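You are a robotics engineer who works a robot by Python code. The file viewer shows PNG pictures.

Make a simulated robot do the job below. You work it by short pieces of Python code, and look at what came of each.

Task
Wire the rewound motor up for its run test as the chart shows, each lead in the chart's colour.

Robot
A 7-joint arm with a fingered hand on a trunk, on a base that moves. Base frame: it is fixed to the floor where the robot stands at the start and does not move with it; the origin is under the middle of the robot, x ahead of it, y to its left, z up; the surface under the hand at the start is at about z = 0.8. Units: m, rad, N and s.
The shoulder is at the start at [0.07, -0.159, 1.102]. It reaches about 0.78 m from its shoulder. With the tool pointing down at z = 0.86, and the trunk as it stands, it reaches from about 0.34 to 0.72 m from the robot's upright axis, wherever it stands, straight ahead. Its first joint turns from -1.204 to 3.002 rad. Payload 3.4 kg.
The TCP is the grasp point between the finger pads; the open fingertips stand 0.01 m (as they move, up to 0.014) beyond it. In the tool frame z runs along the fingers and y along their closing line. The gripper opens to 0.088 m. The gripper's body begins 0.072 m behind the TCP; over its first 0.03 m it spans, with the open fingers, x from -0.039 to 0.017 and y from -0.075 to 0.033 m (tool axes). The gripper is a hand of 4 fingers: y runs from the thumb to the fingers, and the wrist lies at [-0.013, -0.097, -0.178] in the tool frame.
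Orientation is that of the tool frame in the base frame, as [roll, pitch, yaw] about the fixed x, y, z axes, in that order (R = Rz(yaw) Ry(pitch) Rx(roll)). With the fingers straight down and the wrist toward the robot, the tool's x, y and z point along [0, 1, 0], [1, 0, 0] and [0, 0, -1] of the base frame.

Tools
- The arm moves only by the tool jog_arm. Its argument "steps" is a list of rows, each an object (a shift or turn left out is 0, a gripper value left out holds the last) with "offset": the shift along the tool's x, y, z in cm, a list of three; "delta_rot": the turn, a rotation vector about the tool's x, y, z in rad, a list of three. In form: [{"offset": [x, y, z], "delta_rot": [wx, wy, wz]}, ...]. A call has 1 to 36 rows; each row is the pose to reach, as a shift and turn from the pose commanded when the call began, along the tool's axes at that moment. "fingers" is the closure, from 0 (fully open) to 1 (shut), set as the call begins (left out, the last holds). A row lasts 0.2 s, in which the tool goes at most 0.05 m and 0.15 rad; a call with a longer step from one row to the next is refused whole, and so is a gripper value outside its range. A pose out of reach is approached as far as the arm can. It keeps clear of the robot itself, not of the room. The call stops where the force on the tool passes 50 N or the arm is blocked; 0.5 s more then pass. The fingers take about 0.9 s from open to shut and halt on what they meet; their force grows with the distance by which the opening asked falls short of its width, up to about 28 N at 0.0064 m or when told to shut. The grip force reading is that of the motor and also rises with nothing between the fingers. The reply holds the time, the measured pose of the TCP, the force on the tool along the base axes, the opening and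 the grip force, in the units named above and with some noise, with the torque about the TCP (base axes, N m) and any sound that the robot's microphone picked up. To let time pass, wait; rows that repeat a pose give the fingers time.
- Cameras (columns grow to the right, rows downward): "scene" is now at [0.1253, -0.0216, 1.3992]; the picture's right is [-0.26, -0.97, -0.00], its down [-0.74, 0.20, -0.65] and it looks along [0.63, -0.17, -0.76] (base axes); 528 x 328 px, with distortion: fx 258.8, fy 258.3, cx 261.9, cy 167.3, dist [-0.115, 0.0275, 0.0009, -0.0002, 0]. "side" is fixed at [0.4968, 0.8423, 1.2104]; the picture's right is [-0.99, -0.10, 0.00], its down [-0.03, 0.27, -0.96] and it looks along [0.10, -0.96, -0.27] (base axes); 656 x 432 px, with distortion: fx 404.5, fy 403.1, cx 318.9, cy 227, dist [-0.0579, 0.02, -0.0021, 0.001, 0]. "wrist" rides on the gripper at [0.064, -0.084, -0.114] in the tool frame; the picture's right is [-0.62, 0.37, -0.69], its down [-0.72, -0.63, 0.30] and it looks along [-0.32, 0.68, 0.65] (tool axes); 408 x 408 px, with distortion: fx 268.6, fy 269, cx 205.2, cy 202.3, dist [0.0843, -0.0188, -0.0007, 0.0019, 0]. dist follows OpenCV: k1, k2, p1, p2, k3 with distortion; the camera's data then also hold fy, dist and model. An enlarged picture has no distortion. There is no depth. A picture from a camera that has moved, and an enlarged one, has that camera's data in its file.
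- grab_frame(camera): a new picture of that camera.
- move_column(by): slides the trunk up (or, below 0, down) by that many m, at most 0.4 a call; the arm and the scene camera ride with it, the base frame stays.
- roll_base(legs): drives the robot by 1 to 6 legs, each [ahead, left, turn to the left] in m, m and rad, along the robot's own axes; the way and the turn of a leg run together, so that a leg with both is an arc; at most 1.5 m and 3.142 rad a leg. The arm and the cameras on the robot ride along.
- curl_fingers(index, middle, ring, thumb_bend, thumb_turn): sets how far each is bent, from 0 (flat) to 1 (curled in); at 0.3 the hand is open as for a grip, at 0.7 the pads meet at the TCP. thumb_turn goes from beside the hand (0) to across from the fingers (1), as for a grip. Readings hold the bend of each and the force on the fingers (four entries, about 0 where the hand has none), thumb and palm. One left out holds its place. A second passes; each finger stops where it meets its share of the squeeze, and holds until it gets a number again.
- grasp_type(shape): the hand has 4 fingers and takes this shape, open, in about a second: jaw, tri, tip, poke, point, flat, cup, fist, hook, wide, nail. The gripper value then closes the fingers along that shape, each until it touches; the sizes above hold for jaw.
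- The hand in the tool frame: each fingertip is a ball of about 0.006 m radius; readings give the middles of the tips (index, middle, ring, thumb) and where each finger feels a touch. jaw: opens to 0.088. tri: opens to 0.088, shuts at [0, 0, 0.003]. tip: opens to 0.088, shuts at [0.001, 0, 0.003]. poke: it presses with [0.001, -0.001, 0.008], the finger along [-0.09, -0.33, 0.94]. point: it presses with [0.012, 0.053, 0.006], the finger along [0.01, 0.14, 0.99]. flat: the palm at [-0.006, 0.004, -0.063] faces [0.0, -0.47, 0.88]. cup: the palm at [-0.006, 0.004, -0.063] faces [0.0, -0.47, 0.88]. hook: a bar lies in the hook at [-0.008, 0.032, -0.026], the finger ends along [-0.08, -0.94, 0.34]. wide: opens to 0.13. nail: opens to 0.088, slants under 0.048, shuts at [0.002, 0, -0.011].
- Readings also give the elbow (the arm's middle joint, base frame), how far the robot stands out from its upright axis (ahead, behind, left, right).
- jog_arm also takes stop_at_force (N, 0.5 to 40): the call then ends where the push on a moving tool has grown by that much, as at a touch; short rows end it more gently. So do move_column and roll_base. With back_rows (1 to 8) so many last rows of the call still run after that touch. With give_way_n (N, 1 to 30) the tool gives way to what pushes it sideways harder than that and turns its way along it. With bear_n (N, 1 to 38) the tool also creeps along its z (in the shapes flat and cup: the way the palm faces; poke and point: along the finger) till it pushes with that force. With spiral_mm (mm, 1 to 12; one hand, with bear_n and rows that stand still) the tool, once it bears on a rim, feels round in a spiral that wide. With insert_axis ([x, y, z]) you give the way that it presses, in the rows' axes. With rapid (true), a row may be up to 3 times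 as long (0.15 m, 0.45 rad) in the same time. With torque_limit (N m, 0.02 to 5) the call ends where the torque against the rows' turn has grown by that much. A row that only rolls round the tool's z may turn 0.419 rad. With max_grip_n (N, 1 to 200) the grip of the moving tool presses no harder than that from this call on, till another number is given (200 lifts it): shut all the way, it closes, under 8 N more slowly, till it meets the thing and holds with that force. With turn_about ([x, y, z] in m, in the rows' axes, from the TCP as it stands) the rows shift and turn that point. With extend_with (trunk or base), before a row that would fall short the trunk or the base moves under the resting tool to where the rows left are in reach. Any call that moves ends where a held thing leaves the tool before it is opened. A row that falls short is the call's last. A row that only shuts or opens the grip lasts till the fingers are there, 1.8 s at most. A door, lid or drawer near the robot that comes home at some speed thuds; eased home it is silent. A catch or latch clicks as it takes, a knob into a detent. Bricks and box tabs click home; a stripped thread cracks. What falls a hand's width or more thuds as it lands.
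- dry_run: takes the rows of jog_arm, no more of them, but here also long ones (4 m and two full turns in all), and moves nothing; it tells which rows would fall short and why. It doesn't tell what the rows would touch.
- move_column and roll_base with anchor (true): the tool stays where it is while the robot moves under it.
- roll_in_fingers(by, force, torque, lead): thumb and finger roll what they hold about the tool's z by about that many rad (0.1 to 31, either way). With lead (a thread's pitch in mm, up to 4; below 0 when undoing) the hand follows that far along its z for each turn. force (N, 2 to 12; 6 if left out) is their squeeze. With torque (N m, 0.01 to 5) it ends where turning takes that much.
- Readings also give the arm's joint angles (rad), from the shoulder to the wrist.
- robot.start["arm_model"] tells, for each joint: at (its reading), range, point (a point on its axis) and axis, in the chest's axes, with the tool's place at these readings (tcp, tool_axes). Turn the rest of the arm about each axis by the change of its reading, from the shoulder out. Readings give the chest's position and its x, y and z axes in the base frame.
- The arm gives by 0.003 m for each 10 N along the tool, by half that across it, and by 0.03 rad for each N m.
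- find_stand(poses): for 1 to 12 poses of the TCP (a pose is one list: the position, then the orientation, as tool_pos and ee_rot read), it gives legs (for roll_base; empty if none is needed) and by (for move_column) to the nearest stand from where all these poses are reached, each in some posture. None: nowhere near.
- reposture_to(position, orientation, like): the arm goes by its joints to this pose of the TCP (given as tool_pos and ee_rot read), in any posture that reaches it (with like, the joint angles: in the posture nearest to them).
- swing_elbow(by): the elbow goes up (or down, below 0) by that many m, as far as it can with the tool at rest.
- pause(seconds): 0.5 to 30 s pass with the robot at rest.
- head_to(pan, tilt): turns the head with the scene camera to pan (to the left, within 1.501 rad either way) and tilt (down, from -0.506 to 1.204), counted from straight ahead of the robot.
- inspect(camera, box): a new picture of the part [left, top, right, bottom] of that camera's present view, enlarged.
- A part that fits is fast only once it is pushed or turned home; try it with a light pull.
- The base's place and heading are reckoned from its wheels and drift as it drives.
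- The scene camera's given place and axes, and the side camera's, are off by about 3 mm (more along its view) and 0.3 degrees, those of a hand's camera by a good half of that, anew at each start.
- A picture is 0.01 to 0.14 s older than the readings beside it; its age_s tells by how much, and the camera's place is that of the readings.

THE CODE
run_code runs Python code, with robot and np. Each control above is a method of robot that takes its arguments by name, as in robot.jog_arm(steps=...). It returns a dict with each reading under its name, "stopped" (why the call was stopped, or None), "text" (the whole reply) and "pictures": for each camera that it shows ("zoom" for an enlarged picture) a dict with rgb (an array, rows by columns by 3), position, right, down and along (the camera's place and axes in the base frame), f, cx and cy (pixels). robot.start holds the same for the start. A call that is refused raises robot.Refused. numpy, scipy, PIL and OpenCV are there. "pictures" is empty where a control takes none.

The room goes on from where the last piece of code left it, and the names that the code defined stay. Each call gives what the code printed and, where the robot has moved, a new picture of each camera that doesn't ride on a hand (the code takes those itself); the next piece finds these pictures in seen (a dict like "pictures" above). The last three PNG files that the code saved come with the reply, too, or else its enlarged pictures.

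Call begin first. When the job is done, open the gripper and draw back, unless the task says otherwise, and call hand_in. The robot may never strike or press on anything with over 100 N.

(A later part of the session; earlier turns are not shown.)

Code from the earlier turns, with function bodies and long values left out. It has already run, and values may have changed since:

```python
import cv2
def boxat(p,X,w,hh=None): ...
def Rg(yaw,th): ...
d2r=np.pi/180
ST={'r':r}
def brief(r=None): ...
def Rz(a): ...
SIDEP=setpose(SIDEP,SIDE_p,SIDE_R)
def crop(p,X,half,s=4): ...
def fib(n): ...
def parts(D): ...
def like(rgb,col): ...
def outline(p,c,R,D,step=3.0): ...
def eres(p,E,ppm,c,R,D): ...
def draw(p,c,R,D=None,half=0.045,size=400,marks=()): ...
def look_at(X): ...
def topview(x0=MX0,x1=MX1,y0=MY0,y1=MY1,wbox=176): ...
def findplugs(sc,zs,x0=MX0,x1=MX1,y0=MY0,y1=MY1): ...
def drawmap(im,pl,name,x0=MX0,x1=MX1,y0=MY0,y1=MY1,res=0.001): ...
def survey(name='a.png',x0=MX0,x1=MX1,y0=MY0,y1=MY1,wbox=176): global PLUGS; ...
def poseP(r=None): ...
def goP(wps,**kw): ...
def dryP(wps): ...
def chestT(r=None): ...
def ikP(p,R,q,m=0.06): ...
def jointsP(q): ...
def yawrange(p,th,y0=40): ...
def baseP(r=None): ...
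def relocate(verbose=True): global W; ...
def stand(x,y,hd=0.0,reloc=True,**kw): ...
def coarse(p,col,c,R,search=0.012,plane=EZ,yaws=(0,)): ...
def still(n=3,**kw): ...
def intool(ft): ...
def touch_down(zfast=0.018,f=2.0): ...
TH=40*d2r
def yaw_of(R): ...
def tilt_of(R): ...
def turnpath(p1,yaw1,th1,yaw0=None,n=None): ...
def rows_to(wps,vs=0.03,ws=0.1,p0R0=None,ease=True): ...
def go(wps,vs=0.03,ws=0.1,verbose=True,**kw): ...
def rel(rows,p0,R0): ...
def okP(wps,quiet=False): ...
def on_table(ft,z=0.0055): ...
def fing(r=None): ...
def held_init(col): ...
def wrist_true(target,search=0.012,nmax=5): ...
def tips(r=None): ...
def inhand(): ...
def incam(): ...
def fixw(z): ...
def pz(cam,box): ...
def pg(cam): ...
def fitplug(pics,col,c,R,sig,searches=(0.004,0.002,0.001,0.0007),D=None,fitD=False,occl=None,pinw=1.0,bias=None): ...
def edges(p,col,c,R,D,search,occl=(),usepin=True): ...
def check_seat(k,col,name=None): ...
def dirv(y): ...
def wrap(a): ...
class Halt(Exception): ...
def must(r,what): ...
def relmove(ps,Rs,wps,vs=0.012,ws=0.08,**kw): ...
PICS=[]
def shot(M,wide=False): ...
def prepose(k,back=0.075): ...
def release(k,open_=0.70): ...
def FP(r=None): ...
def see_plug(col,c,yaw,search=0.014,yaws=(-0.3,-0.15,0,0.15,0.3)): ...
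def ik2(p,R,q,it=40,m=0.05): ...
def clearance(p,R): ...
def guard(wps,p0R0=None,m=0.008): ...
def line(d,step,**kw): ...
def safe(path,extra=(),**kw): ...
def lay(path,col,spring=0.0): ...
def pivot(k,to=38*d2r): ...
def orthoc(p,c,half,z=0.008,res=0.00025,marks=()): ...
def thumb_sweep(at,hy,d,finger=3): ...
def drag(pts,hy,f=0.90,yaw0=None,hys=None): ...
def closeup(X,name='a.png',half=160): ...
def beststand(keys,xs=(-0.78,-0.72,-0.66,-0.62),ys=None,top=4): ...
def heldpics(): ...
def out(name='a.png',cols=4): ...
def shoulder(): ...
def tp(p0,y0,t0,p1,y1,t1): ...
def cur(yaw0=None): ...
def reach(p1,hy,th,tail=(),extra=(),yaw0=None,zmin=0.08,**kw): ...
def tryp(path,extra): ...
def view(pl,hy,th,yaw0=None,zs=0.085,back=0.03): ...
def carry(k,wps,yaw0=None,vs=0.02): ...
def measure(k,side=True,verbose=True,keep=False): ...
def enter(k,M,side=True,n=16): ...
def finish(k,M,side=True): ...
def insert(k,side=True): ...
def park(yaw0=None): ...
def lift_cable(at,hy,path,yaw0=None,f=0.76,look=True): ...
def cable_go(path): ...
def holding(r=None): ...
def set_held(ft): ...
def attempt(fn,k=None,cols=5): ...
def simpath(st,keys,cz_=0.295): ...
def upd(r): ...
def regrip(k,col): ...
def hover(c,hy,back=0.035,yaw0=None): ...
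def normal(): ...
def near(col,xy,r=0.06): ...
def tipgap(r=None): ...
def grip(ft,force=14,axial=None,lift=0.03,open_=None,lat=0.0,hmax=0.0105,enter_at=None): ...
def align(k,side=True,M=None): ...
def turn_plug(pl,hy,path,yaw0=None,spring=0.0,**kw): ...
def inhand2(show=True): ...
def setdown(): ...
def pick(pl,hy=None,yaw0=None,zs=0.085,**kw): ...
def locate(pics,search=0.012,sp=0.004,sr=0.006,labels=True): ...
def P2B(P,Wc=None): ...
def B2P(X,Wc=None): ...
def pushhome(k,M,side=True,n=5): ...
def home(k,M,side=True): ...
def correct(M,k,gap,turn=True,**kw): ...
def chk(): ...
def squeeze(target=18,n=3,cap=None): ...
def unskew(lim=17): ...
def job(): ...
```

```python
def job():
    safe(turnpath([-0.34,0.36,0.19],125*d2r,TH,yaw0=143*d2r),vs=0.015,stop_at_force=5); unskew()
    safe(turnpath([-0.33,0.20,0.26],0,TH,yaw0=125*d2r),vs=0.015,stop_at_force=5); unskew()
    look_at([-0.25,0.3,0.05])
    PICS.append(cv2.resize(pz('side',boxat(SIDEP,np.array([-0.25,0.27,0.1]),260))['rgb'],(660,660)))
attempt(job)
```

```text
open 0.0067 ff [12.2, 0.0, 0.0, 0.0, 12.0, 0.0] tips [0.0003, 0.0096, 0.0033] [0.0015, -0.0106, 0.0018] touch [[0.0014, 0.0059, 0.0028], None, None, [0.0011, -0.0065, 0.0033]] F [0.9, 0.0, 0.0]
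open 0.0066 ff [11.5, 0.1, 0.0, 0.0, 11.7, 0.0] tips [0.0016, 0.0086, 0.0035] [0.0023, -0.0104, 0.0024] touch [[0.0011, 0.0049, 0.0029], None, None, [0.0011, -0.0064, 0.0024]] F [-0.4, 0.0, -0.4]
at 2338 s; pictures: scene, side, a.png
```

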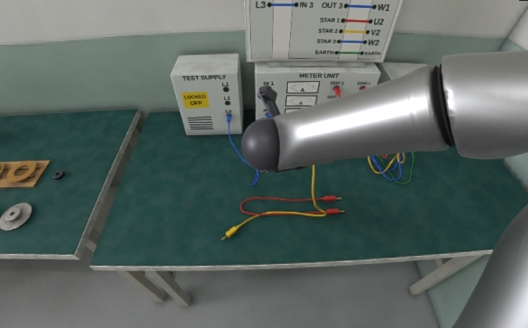

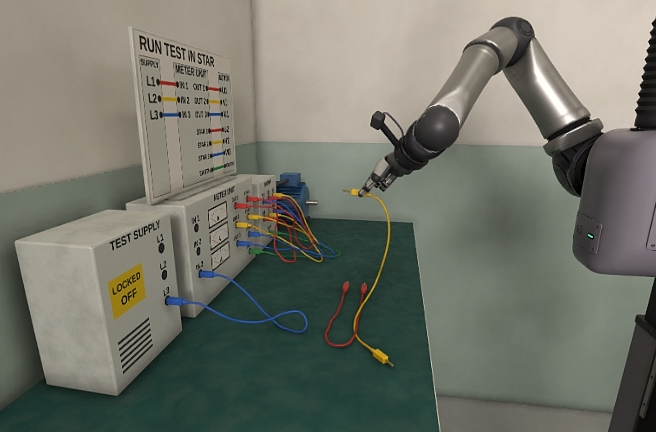

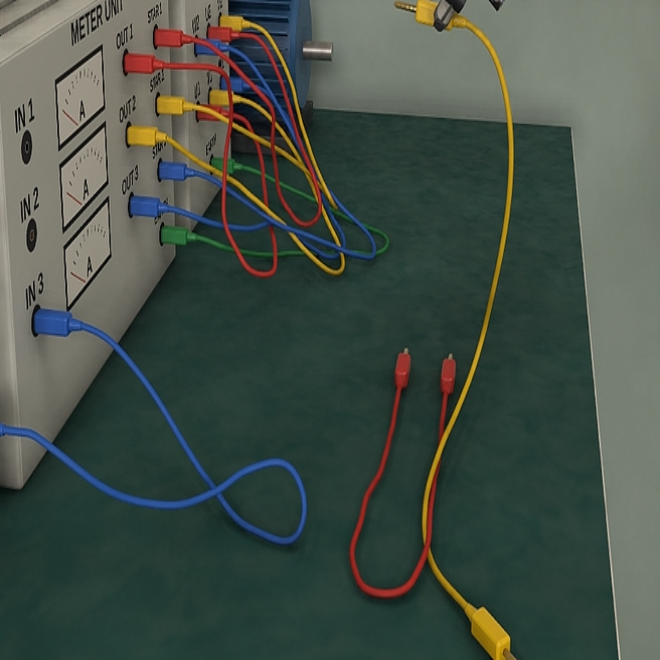

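```python
def job():
    safe(turnpath([-0.30,0.11,0.24],0,TH),vs=0.02,stop_at_force=5); unskew()
    stand(-0.70,0.44); unskew(); print(poseP()[0])
    carry('I2',[[-0.13,0.265,0.18]]); unskew()
    insert('I2')
    park(); look_at([-0.25,0.3,0]); survey('b.png',y0=-0.1,y1=0.65)
attempt(job,'I2')
```

```text
open 0.0066 ff [11.5, 0.0, 0.0, 0.1, 11.7, 0.1] tips [0.0016, 0.0086, 0.0035] [0.0023, -0.0104, 0.0024] touch [[0.0011, 0.0049, 0.0036], None, None, [0.0016, -0.0069, 0.0028]] F [0.3, 0.3, 0.0]
relocate: n 13 med 0.03 dW [ 1.3 -1.   0.3  2. ]
base [-0.6977  0.443   0.0074]
open 0.0066 ff [11.5, 0.0, 0.1, 0.1, 11.6, 0.0] tips [0.0016, 0.0086, 0.0035] [0.0023, -0.0104, 0.0024] touch [[0.0013, 0.005, 0.0027], None, None, [0.0026, -0.0064, 0.0023]] F [0.4, 0.1, 0.03]
[-0.1752  0.2337  0.239 ]
carried: q [2.162, 0.25, 0.52, 1.609, 1.304, 1.168, 0.016] open 0.0066 ff 11.6 F [ 0.4 -0.5  0.1]
open 0.0066 ff [11.6, 0.0, 0.0, 0.0, 11.6, 0.0] tips [0.0016, 0.0086, 0.0035] [0.0023, -0.0104, 0.0024] touch [[0.0017, 0.0047, 0.0035], None, None, [0.0013, -0.0072, 0.0034]] F [0.4, -0.5, 0.1]
 tip [-33.5   0.5   7.6] yaw -1.6 pit 7.3 | loc 16 0.11 | fit [(39, 52), (29, 29)] | hand [ 7.5 -0.9 -3.5] [ 3 -7 -1] F [-0.1  0.1 -0.3]
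 tip [-10.8  -1.2  -0.5] yaw 0.5 pit 0.2 | loc 18 0.05 | fit [(39, 53), (31, 29)] | hand [ 7.6 -1.  -3.7] [ 3 -8 -1] F [-0.1 -0.7 -0.3]
 tip [-6.   1.3  1.1] yaw 0.5 pit 0.1 | loc 18 0.05 | fit [(39, 54), (31, 29)] | hand [ 7.6 -1.  -3.7] [ 3 -7 -1] F [-0.1 -0.3  0.1]
 tip [-1.4 -0.6  1. ] yaw 0.5 pit 0.4 | loc 17 0.06 | fit [(39, 53), (31, 27)] | hand [ 7.6 -1.  -3.7] [ 3 -8 -1] F [-0.   0.1 -0.3]
 tip [-1.   0.7 -0.3] yaw 0.5 pit 0.2 | loc 17 0.06 | fit [(39, 51), (31, 26)] | hand [ 7.6 -1.  -3.7] [ 3 -8 -1] F [-0.   0.3 -0.2]
 tip [ 1.1 -0.   0.3] yaw 0.4 pit 0.1 | loc 17 0.06 | fit [(39, 43), (31, 22)] | hand [ 7.6 -1.  -3.7] [ 3 -7 -1] F [-0.4  0.3  0. ]
 pivoted by 5
 squeeze 13.4 (limit 200)
 tip [ 6.   0.  -0.1] yaw 0.5 pit 1.0 | loc 17 0.05 | fit [(39, 27), (30, 13)] | hand [ 7.1 -1.3 -4.2] [ 3 -3 -1] F [-0.7  0.5 -0.5]
  [heard snap at 2374.4]
 heard snap
 tip [17.8  0.4 -0.1] yaw 1.4 pit -0.5 | loc 15 0.06 | fit [(37, 0), (29, 0)] | hand [ 5.7 -1.7 -4.7] [ 3 -2  0] F [-9.5  0.4 -0.4]
 heard []
I2 seat: gap -0.1 mm dz -0.3 [(63, 0)]
DONE I2
0 red [-0.288   0.1052] -89.7 (20, 13)
1 red [-0.3314  0.1061] -90.4 (22, 12)
2 yellow [-0.3815  0.3824] 133.9 (15, 16)
at 2388 s; pictures: scene, side, b.png, a.png
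```

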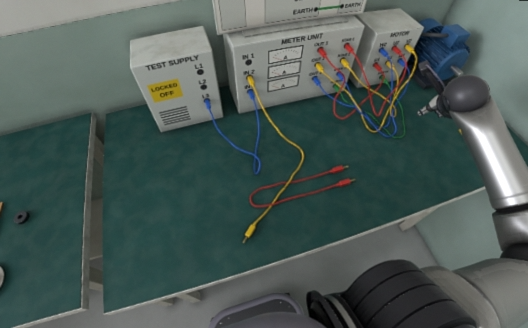

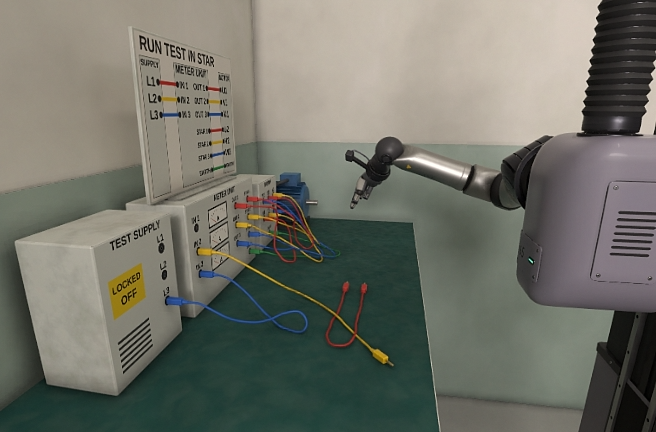

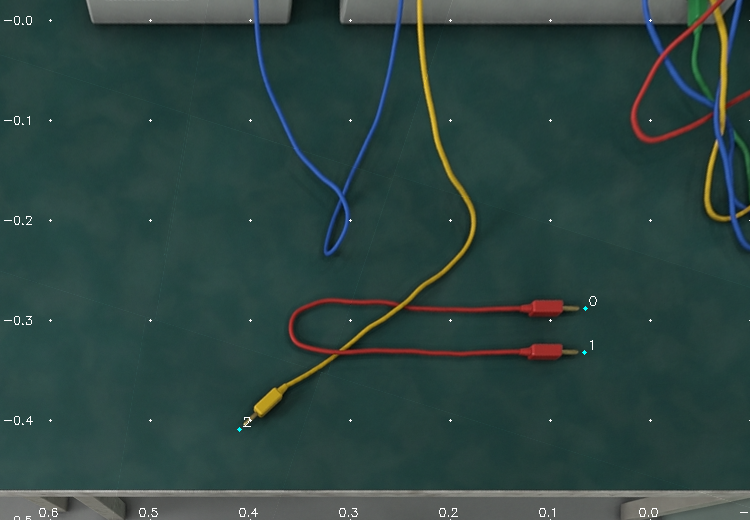

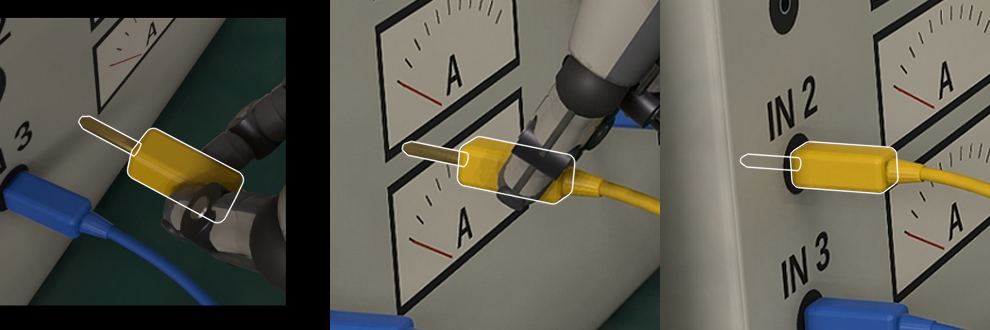

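```python
def job():
    pl=near('yellow',[-0.3815,0.3824],0.02)
    safe((np.array([-0.25,0.2,0.2]),Rg(10*d2r,TH)),vs=0.03)
    stand(-0.87,0.30); normal(); pick(pl,force=14,axial=-0.0068); chk(); brief()
    safe(turnpath([-0.36,0.41,0.10],110*d2r,TH,yaw0=134*d2r),vs=0.012,stop_at_force=5); unskew()
    safe(turnpath([-0.30,0.40,0.16],30*d2r,TH,yaw0=110*d2r),vs=0.012,stop_at_force=5); unskew()
    look_at([-0.25,0.3,0.05])
    PICS.append(cv2.resize(pz('side',boxat(SIDEP,np.array([-0.25,0.33,0.07]),260))['rgb'],(330,330)))
attempt(job)
```

```text
relocate: n 37 med 0.06 dW [ 1.4  1.4 -0.3  0.4]
base [-0.8737  0.2947  0.0109]
posture [2.503, 1.162, 0.611, 2.484, 0.853, 1.59, -0.232] [0.0929, -0.2381, 1.2086]
seen: [-0.3805  0.3822  0.0061] d [ 1.  -0.2  0.1] yaw 133.1 roll,pitch [-0.1  0.3] [(69, 26)] [0.044] score 0.94
down: 6.7 mm over the plug axis, Fz 3.4 touch [1, 0, 0, 1]
 squeeze 11.4 (limit 26)
in hand [ 6.  -1.2 -3.9] roll,pitch,yaw [ 1. -2. -3.] [(52, 48)] [ 3.5 -9.2 -2.2  2.2 11.2 -1.4]
open 0.006 ff [11.4, 0.0, 0.0, 0.0, 11.5, 0.0] tips [0.0013, 0.0092, 0.0039] [0.0008, -0.0112, 0.0025] touch [[0.0012, 0.0058, 0.004], None, None, [0.0004, -0.0072, 0.0015]] F [-0.02, 0.12, -0.07]
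t 2416.3 p [0.4486, 0.2323, 0.8384] rpy [-3.135, -0.693, 2.267] F [-0.6, 0.4, -0.4] open 0.006 q [1.775, 0.319, 0.698, 1.405, 0.358, -0.471, -0.955] elb [0.2761, -0.0659, 1.1542] chest [-0.054, 0.1753, 1.1222] stop None
open 0.006 ff [11.7, 0.0, 0.0, 0.1, 11.6, 0.0] tips [0.0013, 0.0092, 0.0039] [0.0003, -0.01, 0.0024] touch [[0.001, 0.0063, 0.0038], None, None, [0.0003, -0.006, 0.0019]] F [0.5, -0.5, -0.4]
open 0.006 ff [11.1, 0.0, 0.1, 0.0, 11.2, 0.0] tips [0.0013, 0.0092, 0.0039] [0.0006, -0.0102, 0.002] touch [[0.0014, 0.0061, 0.0048], None, None, [0.0013, -0.0063, 0.0014]] F [-0.6, 0.1, -1.0]
at 2426 s; pictures: scene, side, a.png
```

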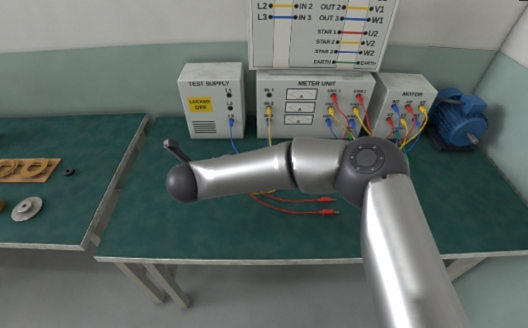

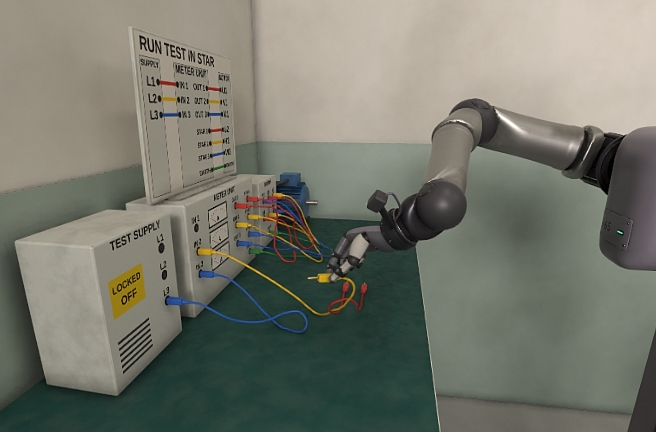

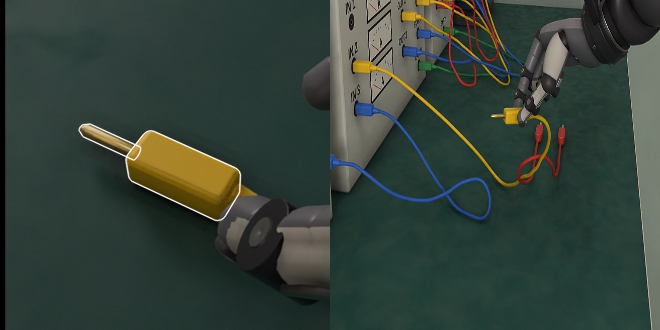

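```python
def job():
    safe(turnpath([-0.31,0.41,0.17],0,TH),vs=0.012,stop_at_force=5); unskew()
    stand(-0.87,0.56,anchor=True,reloc=False); print(poseP()[0]); unskew()
    stand(-0.705,0.56); print(poseP()[0]); unskew()
    carry('L2',[[-0.12,0.40,0.16]]); unskew(); look_at([-0.2,0.3,0]); measure('L2',keep=True)
attempt(job,'L2')
```

```text
open 0.006 ff [11.0, 0.0, 0.0, 0.1, 10.9, 0.0] tips [0.0013, 0.0092, 0.0039] [0.0006, -0.0102, 0.002] touch [[0.001, 0.0061, 0.0035], None, None, [0.0007, -0.0061, 0.0025]] F [0.1, 0.0, -0.6]
[-0.3115  0.4201  0.1698]
open 0.0064 ff [11.6, 0.0, 0.0, 0.1, 11.6, 0.1] tips [0.0035, 0.0082, 0.0032] [0.0038, -0.0108, 0.0034] touch [[0.0045, 0.005, 0.0035], None, None, [0.0035, -0.0064, 0.0032]] F [-0.4, -0.6, 0.2]
relocate: n 31 med 0.03 dW [1.4 3.6 0.1 4.9]
base [-0.7061  0.5625 -0.002 ]
[-0.1465  0.4001  0.1684]
open 0.0064 ff [12.1, 0.1, 0.0, 0.0, 12.0, 0.0] tips [0.0012, 0.0076, 0.0029] [0.0042, -0.0106, 0.0016] touch [[0.0016, 0.005, 0.0033], None, None, [0.0025, -0.0074, 0.003]] F [0.14, 0.47, -0.09]
carried: q [1.881, 0.461, 0.963, 1.553, 0.998, 1.471, -0.141] open 0.0058 ff 11.4 F [-1.  -0.6 -0.3]
open 0.0058 ff [11.4, 0.1, 0.0, 0.0, 11.3, 0.0] tips [0.0003, 0.0086, 0.0036] [0.0009, -0.0093, 0.0029] touch [[0.001, 0.005, 0.0026], None, None, [0.0011, -0.0065, 0.0039]] F [-1.0, -0.6, -0.3]
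 tip [-34.5   1.7  12.5] yaw 3.3 pit 14.2 | loc 17 0.05 | fit [(39, 62), (34, 37)] | hand [ 6.7 -0.9 -3.5] [  1 -14   4] F [0.3 0.2 0. ]
at 2443 s; pictures: scene, side, a.png
```

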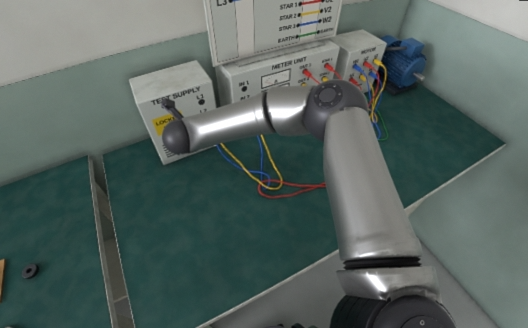

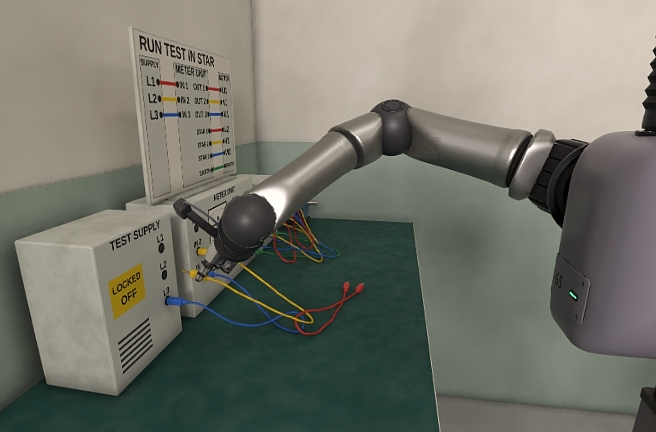

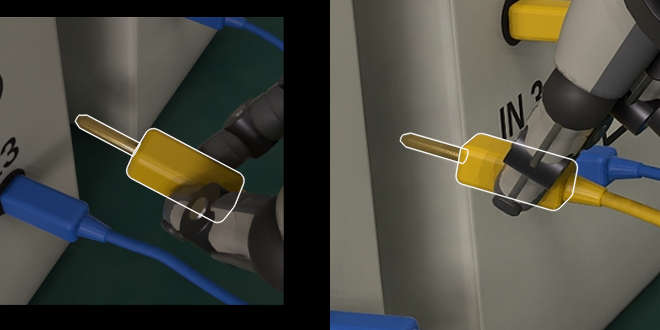

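```python
def job():
    finish('L2',align('L2',M=ST['M']))
    park(); look_at([-0.25,0.25,0]); survey('b.png',y0=-0.1,y1=0.65); closeup([-0.26,0.25,0],'c.png')
attempt(job,'L2')
```

```text
pitch left 0
 tip [-11.9  -3.7   0.3] yaw -4.9 pit 0.4 | loc 13 0.05 | fit [(41, 60), (25, 30)] | hand [ 6.9 -1.3 -3.3] [  2 -14  -2] F [-0.2  0.2 -0.1]
 pitch left 0
 tip [-5.9  0.7  0.8] yaw 1.9 pit 0.1 | loc 14 0.05 | fit [(40, 62), (29, 32)] | hand [ 6.4 -1.3 -3.4] [  2 -14   0] F [-0.3 -0.1 -0.3]
 tip [-0.8  1.5 -0.7] yaw 2.2 pit 0.1 | loc 12 0.06 | fit [(40, 56), (29, 28)] | hand [ 6.4 -1.3 -3.3] [  2 -14   1] F [-0.  -0.1 -0.1]
 tip [-2.1  0.2 -0.6] yaw 2.1 pit -0.2 | loc 13 0.05 | fit [(40, 61), (28, 32)] | hand [ 6.3 -1.3 -3.4] [  2 -14   1] F [-0.5 -0.2 -0.4]
 tip [ 0.  -0.3 -0.4] yaw 2.3 pit 0.0 | loc 7 0.03 | fit [(40, 53), (28, 27)] | hand [ 6.3 -1.3 -3.4] [  2 -14   1] F [ 0.1 -0.3  0.2]
 tip [2.6 0.  0. ] yaw 2.4 pit -0.2 | loc 12 0.05 | fit [(39, 40), (28, 21)] | hand [ 6.3 -1.3 -3.4] [  2 -14   1] F [ 0.3 -0.2  0.4]
 pivoted by 12
 squeeze 19.7 (limit 18)
 tip [ 6.6 -0.1 -0.2] yaw 1.8 pit -0.5 | loc 16 0.05 | fit [(35, 25), (32, 13)] | hand [ 5.5 -1.1 -4.9] [ 3 -2  0] F [-4.7 -0.1 -1.1]
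  [heard snap at 2467.1]
 heard snap
 tip [18.   0.3 -0.2] yaw 1.7 pit -0.6 | loc 13 0.05 | fit [(34, 0), (30, 0)] | hand [ 4.6 -1.3 -5.2] [ 2 -2  0] F [-10.5  -0.2  -1.9]
 heard []
L2 seat: gap -0.3 mm dz -0.2 [(71, 0)]
DONE L2
0 red [-0.2888  0.1045] -87.2 (19, 12)
1 red [-0.3208  0.1055] -102.6 (19, 13)
at 2481 s; pictures: scene, side, b.png, c.png, a.png
```

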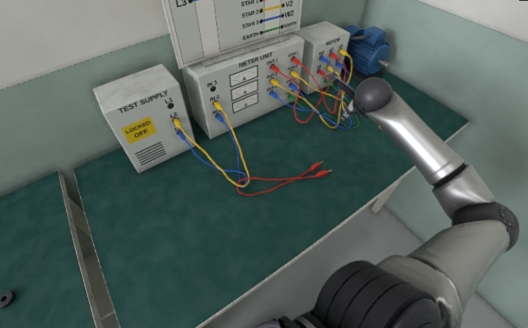

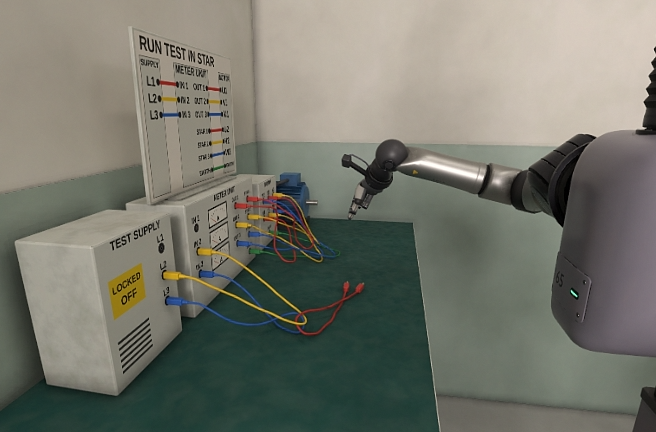

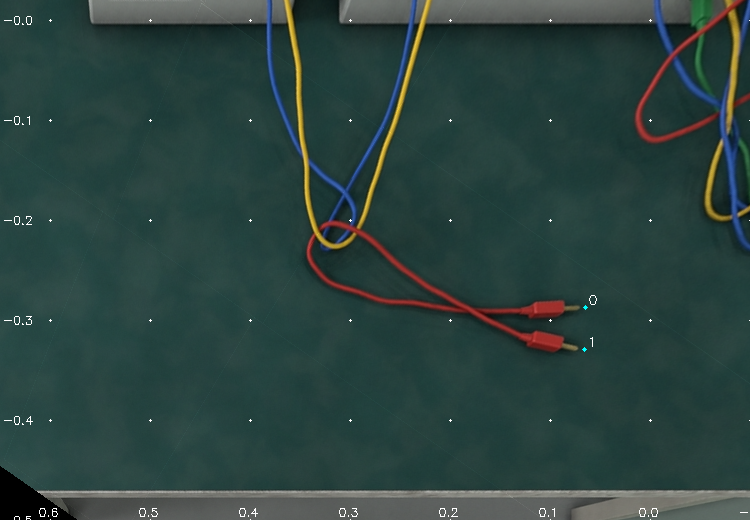

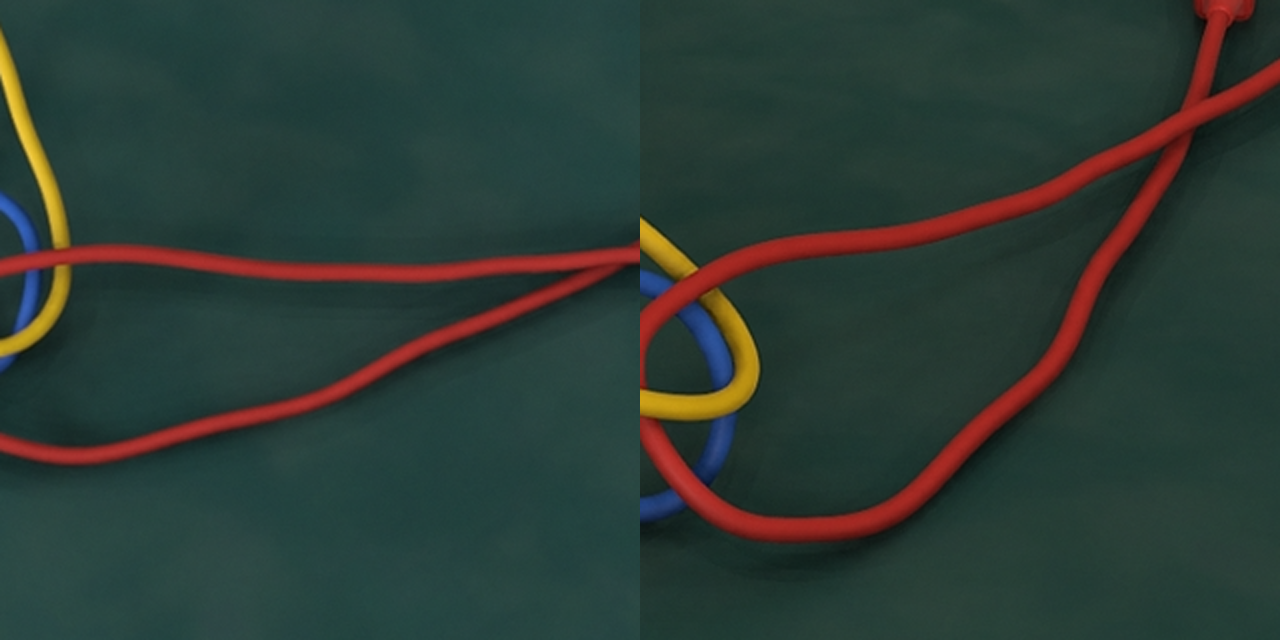

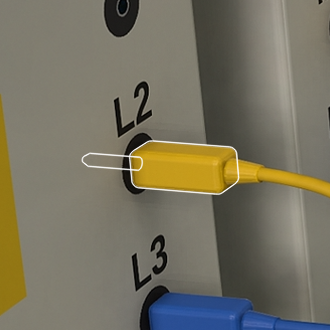

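```python
def job():
    pl=near('red',[-0.3208,0.1055],0.012)
    safe((np.array([-0.24,0.18,0.22]),Rg(-10*d2r,TH)),vs=0.03)
    stand(-0.78,0.44); normal(); pick(pl,force=14,axial=-0.0068,open_=0.735,lat=-0.0015); chk(); brief(); heldpics()
attempt(job)
```

```text
relocate: n 34 med 0.04 dW [-0.   1.2  0.1  1.6]
base [-0.7785  0.4421  0.0004]
posture [2.45, 1.442, 0.738, 2.203, 0.775, 1.693, -0.497] [0.1449, -0.1219, 1.1541]
seen: [-0.3209  0.1079  0.0058] d [-0.2  2.5 -0.2] yaw -103.1 roll,pitch [-0.1  0.3] [(65, 42)] [0.033] score 0.9
down: 6.4 mm over the plug axis, Fz 2.7 touch [0, 0, 0, 1]
 squeeze 11.0 (limit 26)
in hand [ 9.1 -1.4 -4.1] roll,pitch,yaw [ 1. -3. -1.] [(53, 53)] [ 4.4 -7.8 -1.4  3.8 11.3  0.7]
open 0.0075 ff [10.6, 0.0, 0.0, 0.0, 10.5, 0.1] tips [0.0025, 0.0078, 0.0039] [0.0034, -0.0113, 0.0019] touch [[0.0027, 0.0051, 0.0044], None, None, [0.0026, -0.0066, 0.0027]] F [0.49, 0.03, -0.3]
t 2506.2 p [0.4882, -0.0298, 0.8398] rpy [3.139, -0.694, -1.844] F [0.8, 0.0, -0.4] open 0.0075 q [1.658, 0.398, 0.578, 0.908, 2.122, 1.82, 0.716] elb [0.3671, 0.0437, 1.1259] chest [0.0453, 0.3125, 1.1273] stop None
at 2506 s; pictures: scene, side, a.png
```

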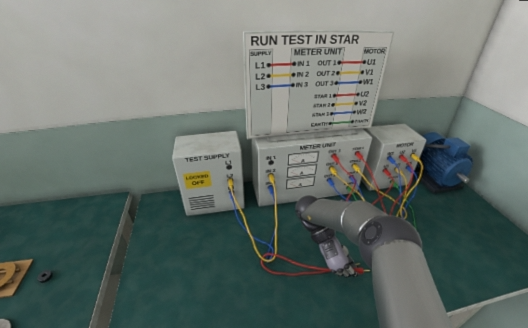

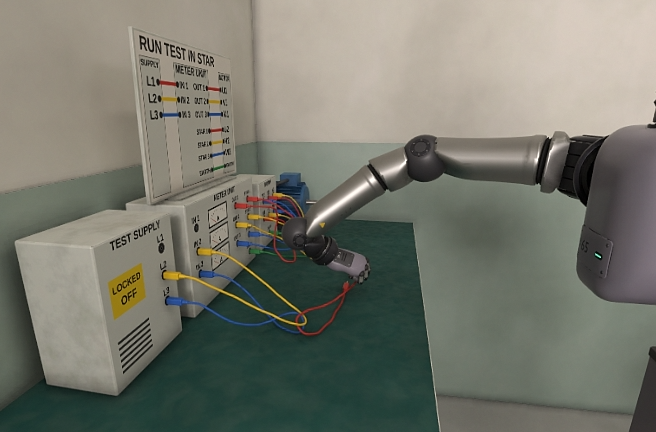

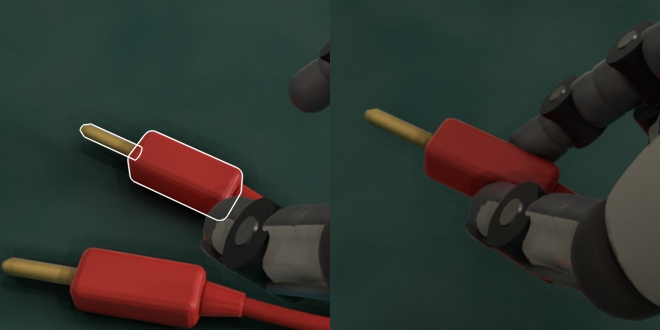

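```python
def job():
    safe(turnpath([-0.29,0.14,0.13],-80*d2r,TH),vs=0.012,stop_at_force=4); unskew()
    safe(turnpath([-0.21,0.22,0.21],0,TH),vs=0.012,stop_at_force=4); unskew()
    stand(-0.70,0.44); unskew(); print(poseP()[0])
    carry('I1',[[-0.115,0.26,0.205]]); unskew(); look_at([-0.2,0.25,0]); measure('I1',keep=True)
attempt(job,'I1')
```

```text
open 0.0075 ff [10.4, 0.1, 0.0, 0.1, 10.5, 0.0] tips [0.0025, 0.0078, 0.0039] [0.0041, -0.0111, 0.0021] touch [[0.0027, 0.0048, 0.0032], None, None, [0.003, -0.007, 0.0023]] F [-0.3, -0.5, -0.1]
open 0.0059 ff [10.5, 0.1, 0.0, 0.1, 10.5, 0.1] tips [0.0025, 0.0078, 0.0039] [0.0022, -0.0108, 0.0026] touch [[0.0033, 0.0046, 0.0038], None, None, [0.0032, -0.007, 0.0031]] F [-0.6, 0.0, -0.4]
relocate: n 10 med 0.01 dW [0.6 0.8 0.1 0.5]
base [-0.7039  0.4404 -0.0111]
open 0.0064 ff [11.5, 0.1, 0.0, 0.0, 11.6, 0.1] tips [0.0034, 0.0095, 0.0046] [0.0037, -0.01, 0.0033] touch [[0.0037, 0.006, 0.0042], None, None, [0.0032, -0.0051, 0.0036]] F [0.54, 0.34, -0.16]
[-0.1336  0.2167  0.2099]
carried: q [2.225, 0.269, 0.588, 1.58, 1.356, 1.215, -0.112] open 0.0066 ff 11.5 F [ 0.  -0.2 -0.4]
open 0.0066 ff [11.5, 0.1, 0.0, 0.0, 11.6, 0.1] tips [0.0034, 0.0095, 0.0046] [0.0037, -0.0108, 0.0026] touch [[0.0035, 0.006, 0.004], None, None, [0.0028, -0.0064, 0.002]] F [0.0, -0.2, -0.4]
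 tip [-30.5  -2.4  11.4] yaw -3.1 pit 6.6 | loc 18 0.12 | fit [(40, 56), (33, 30)] | hand [ 9.3 -1.3 -2.6] [ 3 -7 -3] F [-0.1  0.5 -0.4]
at 2526 s; pictures: scene, side, a.png
```

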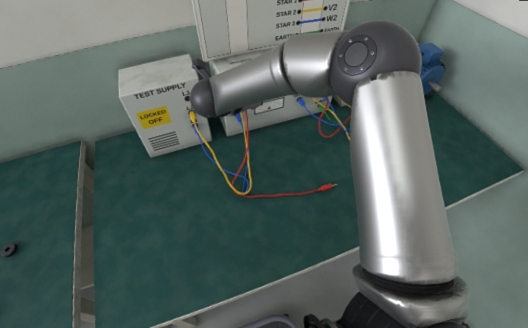

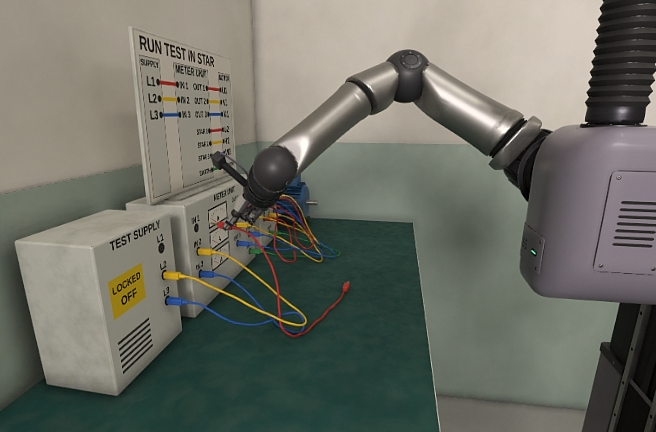

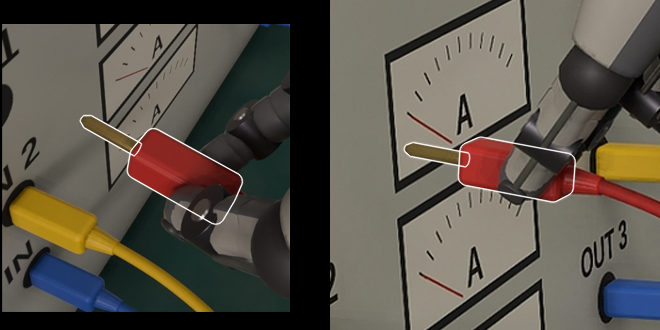

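```python
def job():
    finish('I1',align('I1',M=ST['M']))
    park(); look_at([-0.25,0.25,0]); survey('b.png',y0=-0.1,y1=0.65); closeup([-0.2,0.31,0.03],'c.png')
attempt(job,'I1')
```

```text
tip [-14.2   1.3  -1.2] yaw 2.9 pit 0.9 | loc 18 0.04 | fit [(42, 56), (35, 30)] | hand [ 8.8 -0.9 -2.9] [ 3 -7  0] F [-0.1  0.5 -0.1]
 tip [-4.3 -0.6 -0.4] yaw -0.7 pit 2.1 | loc 16 0.06 | fit [(42, 56), (33, 29)] | hand [ 9.5 -1.3 -2.8] [ 3 -9 -4] F [-0.1  0.1 -0.6]
 tip [-0.9 -0.6  0.4] yaw 0.0 pit 1.9 | loc 16 0.06 | fit [(42, 51), (33, 27)] | hand [ 9.4 -1.3 -2.7] [ 3 -8 -3] F [-0.3  0.2 -0.5]
 tip [ 0.5 -0.5  0.3] yaw -0.0 pit 1.9 | loc 16 0.05 | fit [(42, 48), (33, 24)] | hand [ 9.4 -1.2 -2.7] [ 3 -8 -3] F [ 0.1 -0.   0. ]
 tip [2.6 0.  0.1] yaw 0.2 pit 1.7 | loc 16 0.05 | fit [(42, 39), (33, 19)] | hand [ 9.4 -1.3 -2.8] [ 3 -8 -3] F [ 0.6 -0.1 -0.2]
 pivoted by 5
 squeeze 11.2 (limit 200)
 tip [ 6.   0.1 -0.1] yaw 0.6 pit 0.2 | loc 15 0.10 | fit [(38, 27), (33, 13)] | hand [ 7.5 -1.2 -4.3] [ 2 -2 -2] F [-1.6 -0.  -0.7]
 heard None
 tip [12.8  0.5  0. ] yaw 2.4 pit -0.3 | loc 12 0.05 | fit [(36, 3), (30, 2)] | hand [ 5.3 -1.5 -4.9] [ 2 -2  0] F [-13.    1.7   0.2]
  [heard snap at 2549.0]
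 tip [17.7  0.5  0.1] yaw 1.4 pit -0.1 | loc 11 0.05 | fit [(38, 0), (33, 0)] | hand [ 6.1 -1.3 -4.4] [ 2 -2 -1] F [-9.   0.7 -0.3]
 heard ['snap']
I1 seat: gap 0.0 mm dz -0.2 [(63, 0)]
DONE I1
0 red [-0.2887  0.1044] -99.0 (21, 12)
1 blue [-0.139  -0.0729] 3.3 (2, 5)
at 2563 s; pictures: scene, side, b.png, c.png, a.png
```

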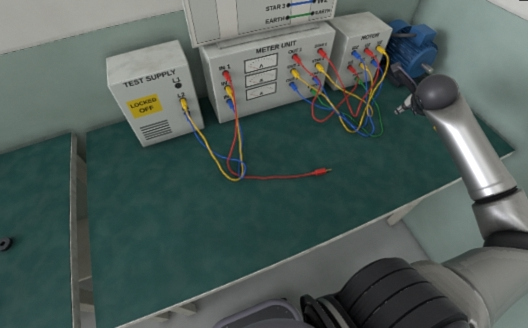

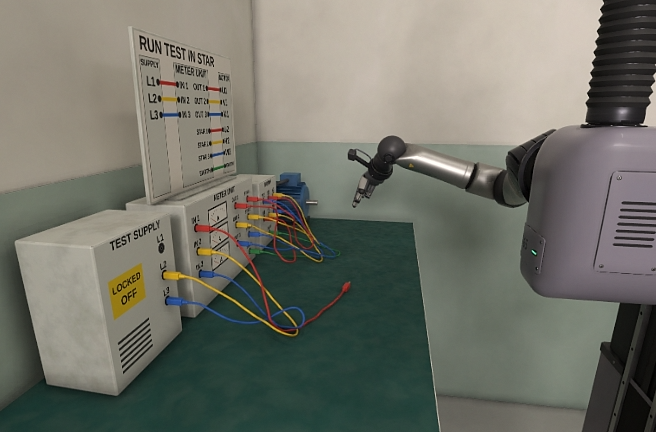

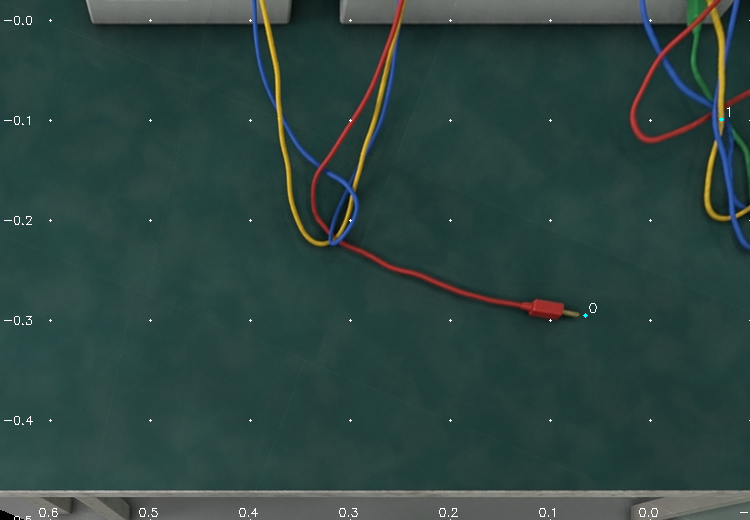

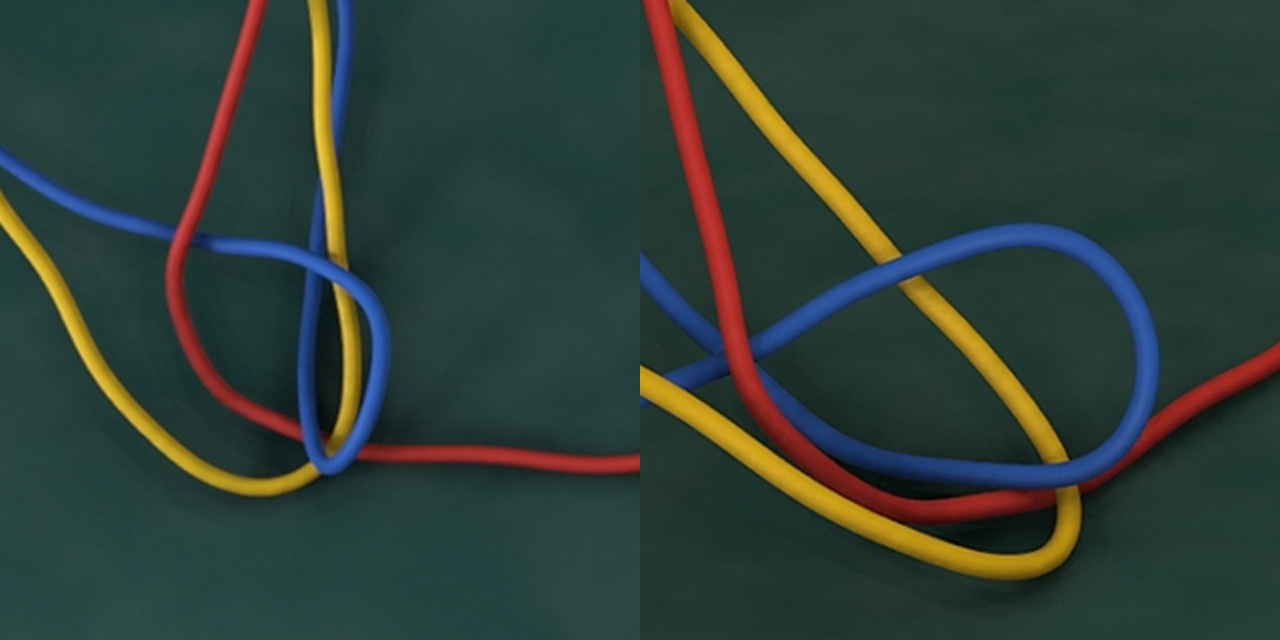

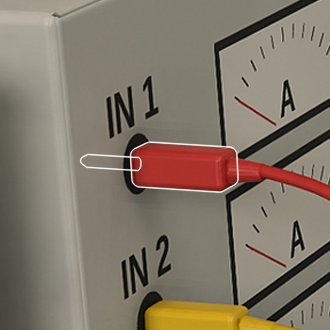

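```python
pl=near('red',[-0.2887,0.1044],0.02); c=np.r_[pl['c'][:2],0.012]
beststand([(c+[0,0,0.08],pl['yaw'],TH),(c,pl['yaw'],TH),([-0.31,0.15,0.10],-70*d2r,TH),([-0.33,0.30,0.13],-20*d2r,TH),([-0.28,0.42,0.16],0,TH)],xs=(-0.88,-0.84,-0.8,-0.76),ys=np.arange(0.3,0.62,0.05),top=6)
```

```text
(0.15, 0.23, -0.76, 0.4, 0.9, [[1.9, 0.3, 0.4, 1.1, 2.3, 1.9, 0.7], [1.7, 0.3, 0.5, 0.9, 2.2, 1.8, 0.7], [2.2, 0.3, 0.4, 1.6, 2.1, 1.6, 0.7], [2.3, 0.1, 0.8, 2.1, 1.7, 1.6, 0.6], [2.2, -0.1, 1.0, 1.8, 1.6, 1.6, 0.3]])
(0.18, 0.26, -0.76, 0.45, 0.8, [[1.9, 0.4, 0.3, 1.0, 2.2, 1.8, 0.6], [1.7, 0.4, 0.4, 0.8, 2.2, 1.8, 0.6], [2.2, 0.3, 0.4, 1.6, 2.0, 1.6, 0.6], [2.4, 0.2, 0.7, 2.2, 1.6, 1.5, 0.6], [2.3, 0.1, 0.9, 2.0, 1.5, 1.5, 0.3]])
(0.12, 0.21, -0.76, 0.35, 0.9, [[1.9, 0.2, 0.5, 1.1, 2.3, 1.9, 0.8], [1.7, 0.2, 0.5, 0.9, 2.2, 1.8, 0.8], [2.1, 0.2, 0.5, 1.6, 2.1, 1.7, 0.7], [2.3, -0.0, 0.9, 1.9, 1.8, 1.6, 0.6], [2.2, -0.2, 1.0, 1.6, 1.6, 1.7, 0.3]])
(0.19, 0.31, -0.76, 0.5, 0.7, [[1.9, 0.4, 0.3, 0.9, 2.2, 1.8, 0.4], [1.6, 0.4, 0.4, 0.7, 2.1, 1.8, 0.4], [2.2, 0.4, 0.3, 1.6, 1.9, 1.6, 0.5], [2.4, 0.4, 0.5, 2.3, 1.5, 1.5, 0.6], [2.3, 0.2, 0.8, 2.1, 1.4, 1.5, 0.3]])
(0.08, 0.2, -0.76, 0.3, 0.9, [[1.9, 0.1, 0.5, 1.0, 2.4, 1.9, 0.9], [1.6, 0.1, 0.6, 0.9, 2.3, 1.9, 0.9], [2.1, 0.1, 0.6, 1.5, 2.2, 1.7, 0.8], [2.2, -0.2, 0.9, 1.8, 1.9, 1.7, 0.6], [2.1, -0.3, 1.1, 1.4, 1.6, 1.8, 0.2]])
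(0.19, 0.44, -0.76, 0.55, 0.5, [[1.8, 0.5, 0.3, 0.8, 2.1, 1.8, 0.3], [1.5, 0.4, 0.4, 0.5, 2.1, 1.8, 0.3], [2.2, 0.5, 0.2, 1.6, 1.8, 1.5, 0.4], [2.5, 0.5, 0.4, 2.3, 1.3, 1.5, 0.5], [2.4, 0.4, 0.7, 2.2, 1.3, 1.5, 0.3]])
at 2563 s; pictures: none, as the robot has not moved
```

```python
def job():
    pl=near('red',[-0.2887,0.1044],0.02)
    safe((np.array([-0.27,0.14,0.22]),Rg(-10*d2r,TH)),vs=0.03)
    stand(-0.755,0.44); normal(); pick(pl,force=14,axial=-0.0065); chk()
    safe(turnpath([-0.31,0.15,0.10],-70*d2r,TH),vs=0.012,stop_at_force=4); unskew()
    safe(turnpath([-0.31,0.31,0.15],-5*d2r,TH),vs=0.012,stop_at_force=4); unskew()
    stand(-0.70,0.56); unskew(); print(poseP()[0])
    carry('L1',[[-0.16,0.42,0.2],[-0.115,0.40,0.2]],vs=0.012); unskew(); look_at([-0.2,0.3,0]); measure('L1',keep=True)
attempt(job,'L1')
```

```text
relocate: n 31 med 0.04 dW [ 0.3 -0.1 -0.2  0.4]
base [-0.7526  0.4372 -0.0075]
posture [2.532, 1.168, 0.63, 2.402, 0.998, 1.787, -0.101] [0.2129, -0.1043, 1.2121]
seen: [-0.2895  0.1073  0.0057] d [-0.8  2.9 -0.3] yaw -99.6 roll,pitch [0.1 0.3] [(63, 43)] [0.031] score 0.8
down: 5.4 mm over the plug axis, Fz 1.6 touch [0, 0, 0, 1]
 squeeze 10.5 (limit 26)
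in hand [ 8.  -1.5 -5.1] roll,pitch,yaw [-0. -2.  2.] [(53, 53)] [ 2.8 -9.  -0.9  2.1  9.5 -0.7]
open 0.0069 ff [10.7, 0.0, 0.1, 0.1, 10.6, 0.0] tips [0.0016, 0.009, 0.0025] [0.0012, -0.0095, 0.0019] touch [[0.0026, 0.0062, 0.0034], None, None, [0.001, -0.0066, 0.0027]] F [-0.42, -0.24, -0.05]
open 0.0079 ff [11.9, 0.0, 0.0, 0.0, 12.0, 0.1] tips [0.0003, 0.0097, 0.0028] [0.0034, -0.0102, 0.003] touch [[0.003, 0.0063, 0.003], None, None, [0.003, -0.0055, 0.0031]] F [-0.6, -0.1, 0.2]
open 0.0061 ff [11.6, 0.1, 0.0, 0.0, 11.6, 0.1] tips [0.0056, 0.0079, 0.004] [0.0045, -0.0097, 0.0031] touch [[0.006, 0.0048, 0.0046], None, None, [0.0048, -0.0072, 0.0023]] F [-0.4, 0.0, -0.3]
relocate: n 10 med 0.02 dW [-0.9 -0.1  0.2 -0.3]
base [-0.7051  0.5561 -0.0072]
open 0.0061 ff [11.6, 0.0, 0.0, 0.0, 11.5, 0.0] tips [0.0053, 0.0088, 0.004] [0.0045, -0.0097, 0.0031] touch [[0.0066, 0.0055, 0.0043], None, None, [0.0046, -0.0073, 0.0036]] F [0.09, -0.06, -0.45]
[-0.2567  0.4317  0.1502]
carried: q [2.203, 0.281, 0.634, 1.58, 1.332, 1.253, -0.106] open 0.0061 ff 11.5 F [-0.1 -0.2 -0.8]
open 0.0061 ff [11.5, 0.0, 0.1, 0.0, 11.4, 0.0] tips [0.0053, 0.0088, 0.004] [0.0045, -0.0097, 0.0031] touch [[0.0053, 0.0059, 0.0042], None, None, [0.0047, -0.0053, 0.0034]] F [-0.1, -0.2, -0.8]
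 tip [-28.9  -1.   11.5] yaw 0.7 pit 9.0 | loc 15 0.04 | fit [(41, 59), (35, 35)] | hand [11.  -1.  -1.8] [ 1 -9  1] F [-0.   0.3 -0.1]
at 2612 s; pictures: scene, side, a.png
```

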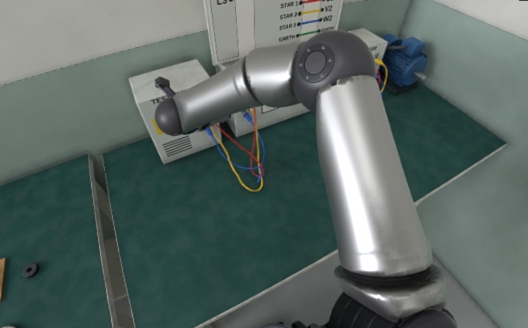

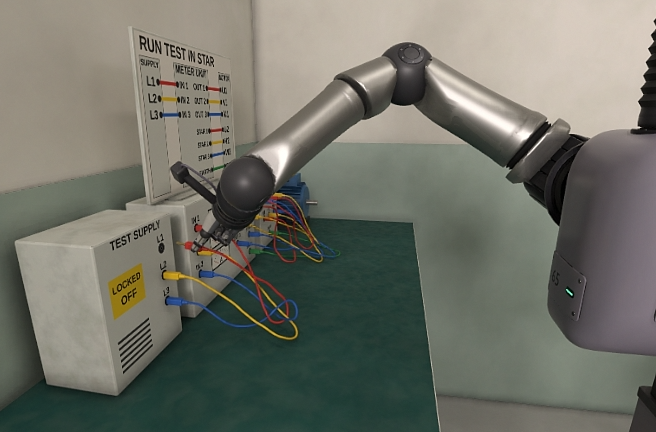

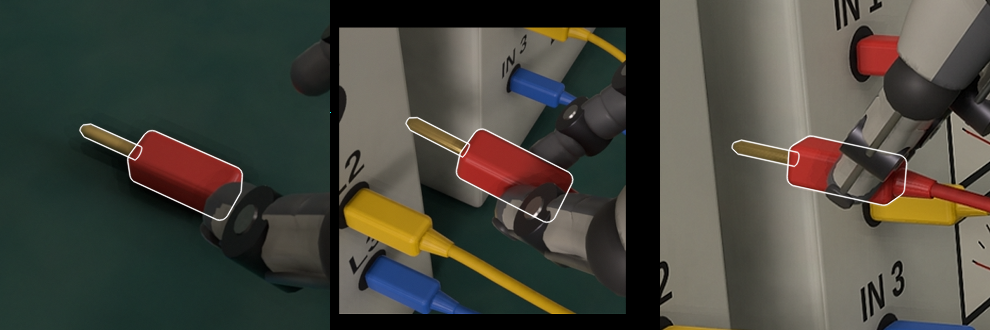

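```python
def job():
    finish('L1',align('L1',M=ST['M']))
    park(); look_at([-0.05,0.15,0.15])
attempt(job,'L1')
```

```text
tip [-13.5   1.   -1. ] yaw 0.1 pit 0.6 | loc 11 0.02 | fit [(41, 59), (30, 33)] | hand [11.  -1.  -1.8] [ 1 -9  1] F [-0.2  0.3 -0.3]
 tip [-5.6 -0.6 -0.4] yaw -0.0 pit -0.0 | loc 10 0.04 | fit [(40, 59), (30, 33)] | hand [10.9 -0.9 -1.7] [ 1 -9  1] F [-0.4 -0.2  0.1]
 tip [-1.5  0.2 -0. ] yaw 0.1 pit 0.0 | loc 8 0.02 | fit [(40, 59), (30, 33)] | hand [10.9 -1.  -1.7] [ 1 -9  1] F [-0.3 -0.   0.1]
 tip [ 2.3  0.2 -0.1] yaw -0.4 pit -0.1 | loc 7 0.02 | fit [(41, 41), (30, 21)] | hand [11.1 -1.  -1.8] [ 1 -9  1] F [ 0.3  0.1 -0.3]
 pivoted by 7
 squeeze 12.5 (limit 200)
 tip [ 5.3 -0.1 -0.2] yaw 0.6 pit -0.0 | loc 11 0.03 | fit [(40, 28), (30, 15)] | hand [ 8.1 -0.9 -4.2] [ 0 -2  2] F [-0.   0.4 -0. ]
 heard None
 tip [13.9  0.1 -0.1] yaw 1.0 pit -0.2 | loc 7 0.02 | fit [(36, 1), (28, 0)] | hand [ 5.7 -1.7 -4.8] [ 1 -2  2] F [-10.    0.7   0.8]
 tip [15.7  0.3 -0.1] yaw 1.4 pit -0.7 | loc 5 0.04 | fit [(36, 0), (27, 0)] | hand [ 5.6 -1.6 -4.9] [ 2 -1  2] F [-10.1   2.    0. ]
  [heard snap at 2638.8]
 tip [17.9  0.2 -0.2] yaw 0.9 pit -0.8 | loc 5 0.03 | fit [(36, 0), (28, 0)] | hand [ 5.6 -1.8 -5. ] [ 2 -1  2] F [-10.4   0.1  -0.8]
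 heard [None, 'snap']
L1 seat: gap -0.0 mm dz -0.2 [(70, 0)]
DONE L1
at 2653 s; pictures: scene, side, a.png
```

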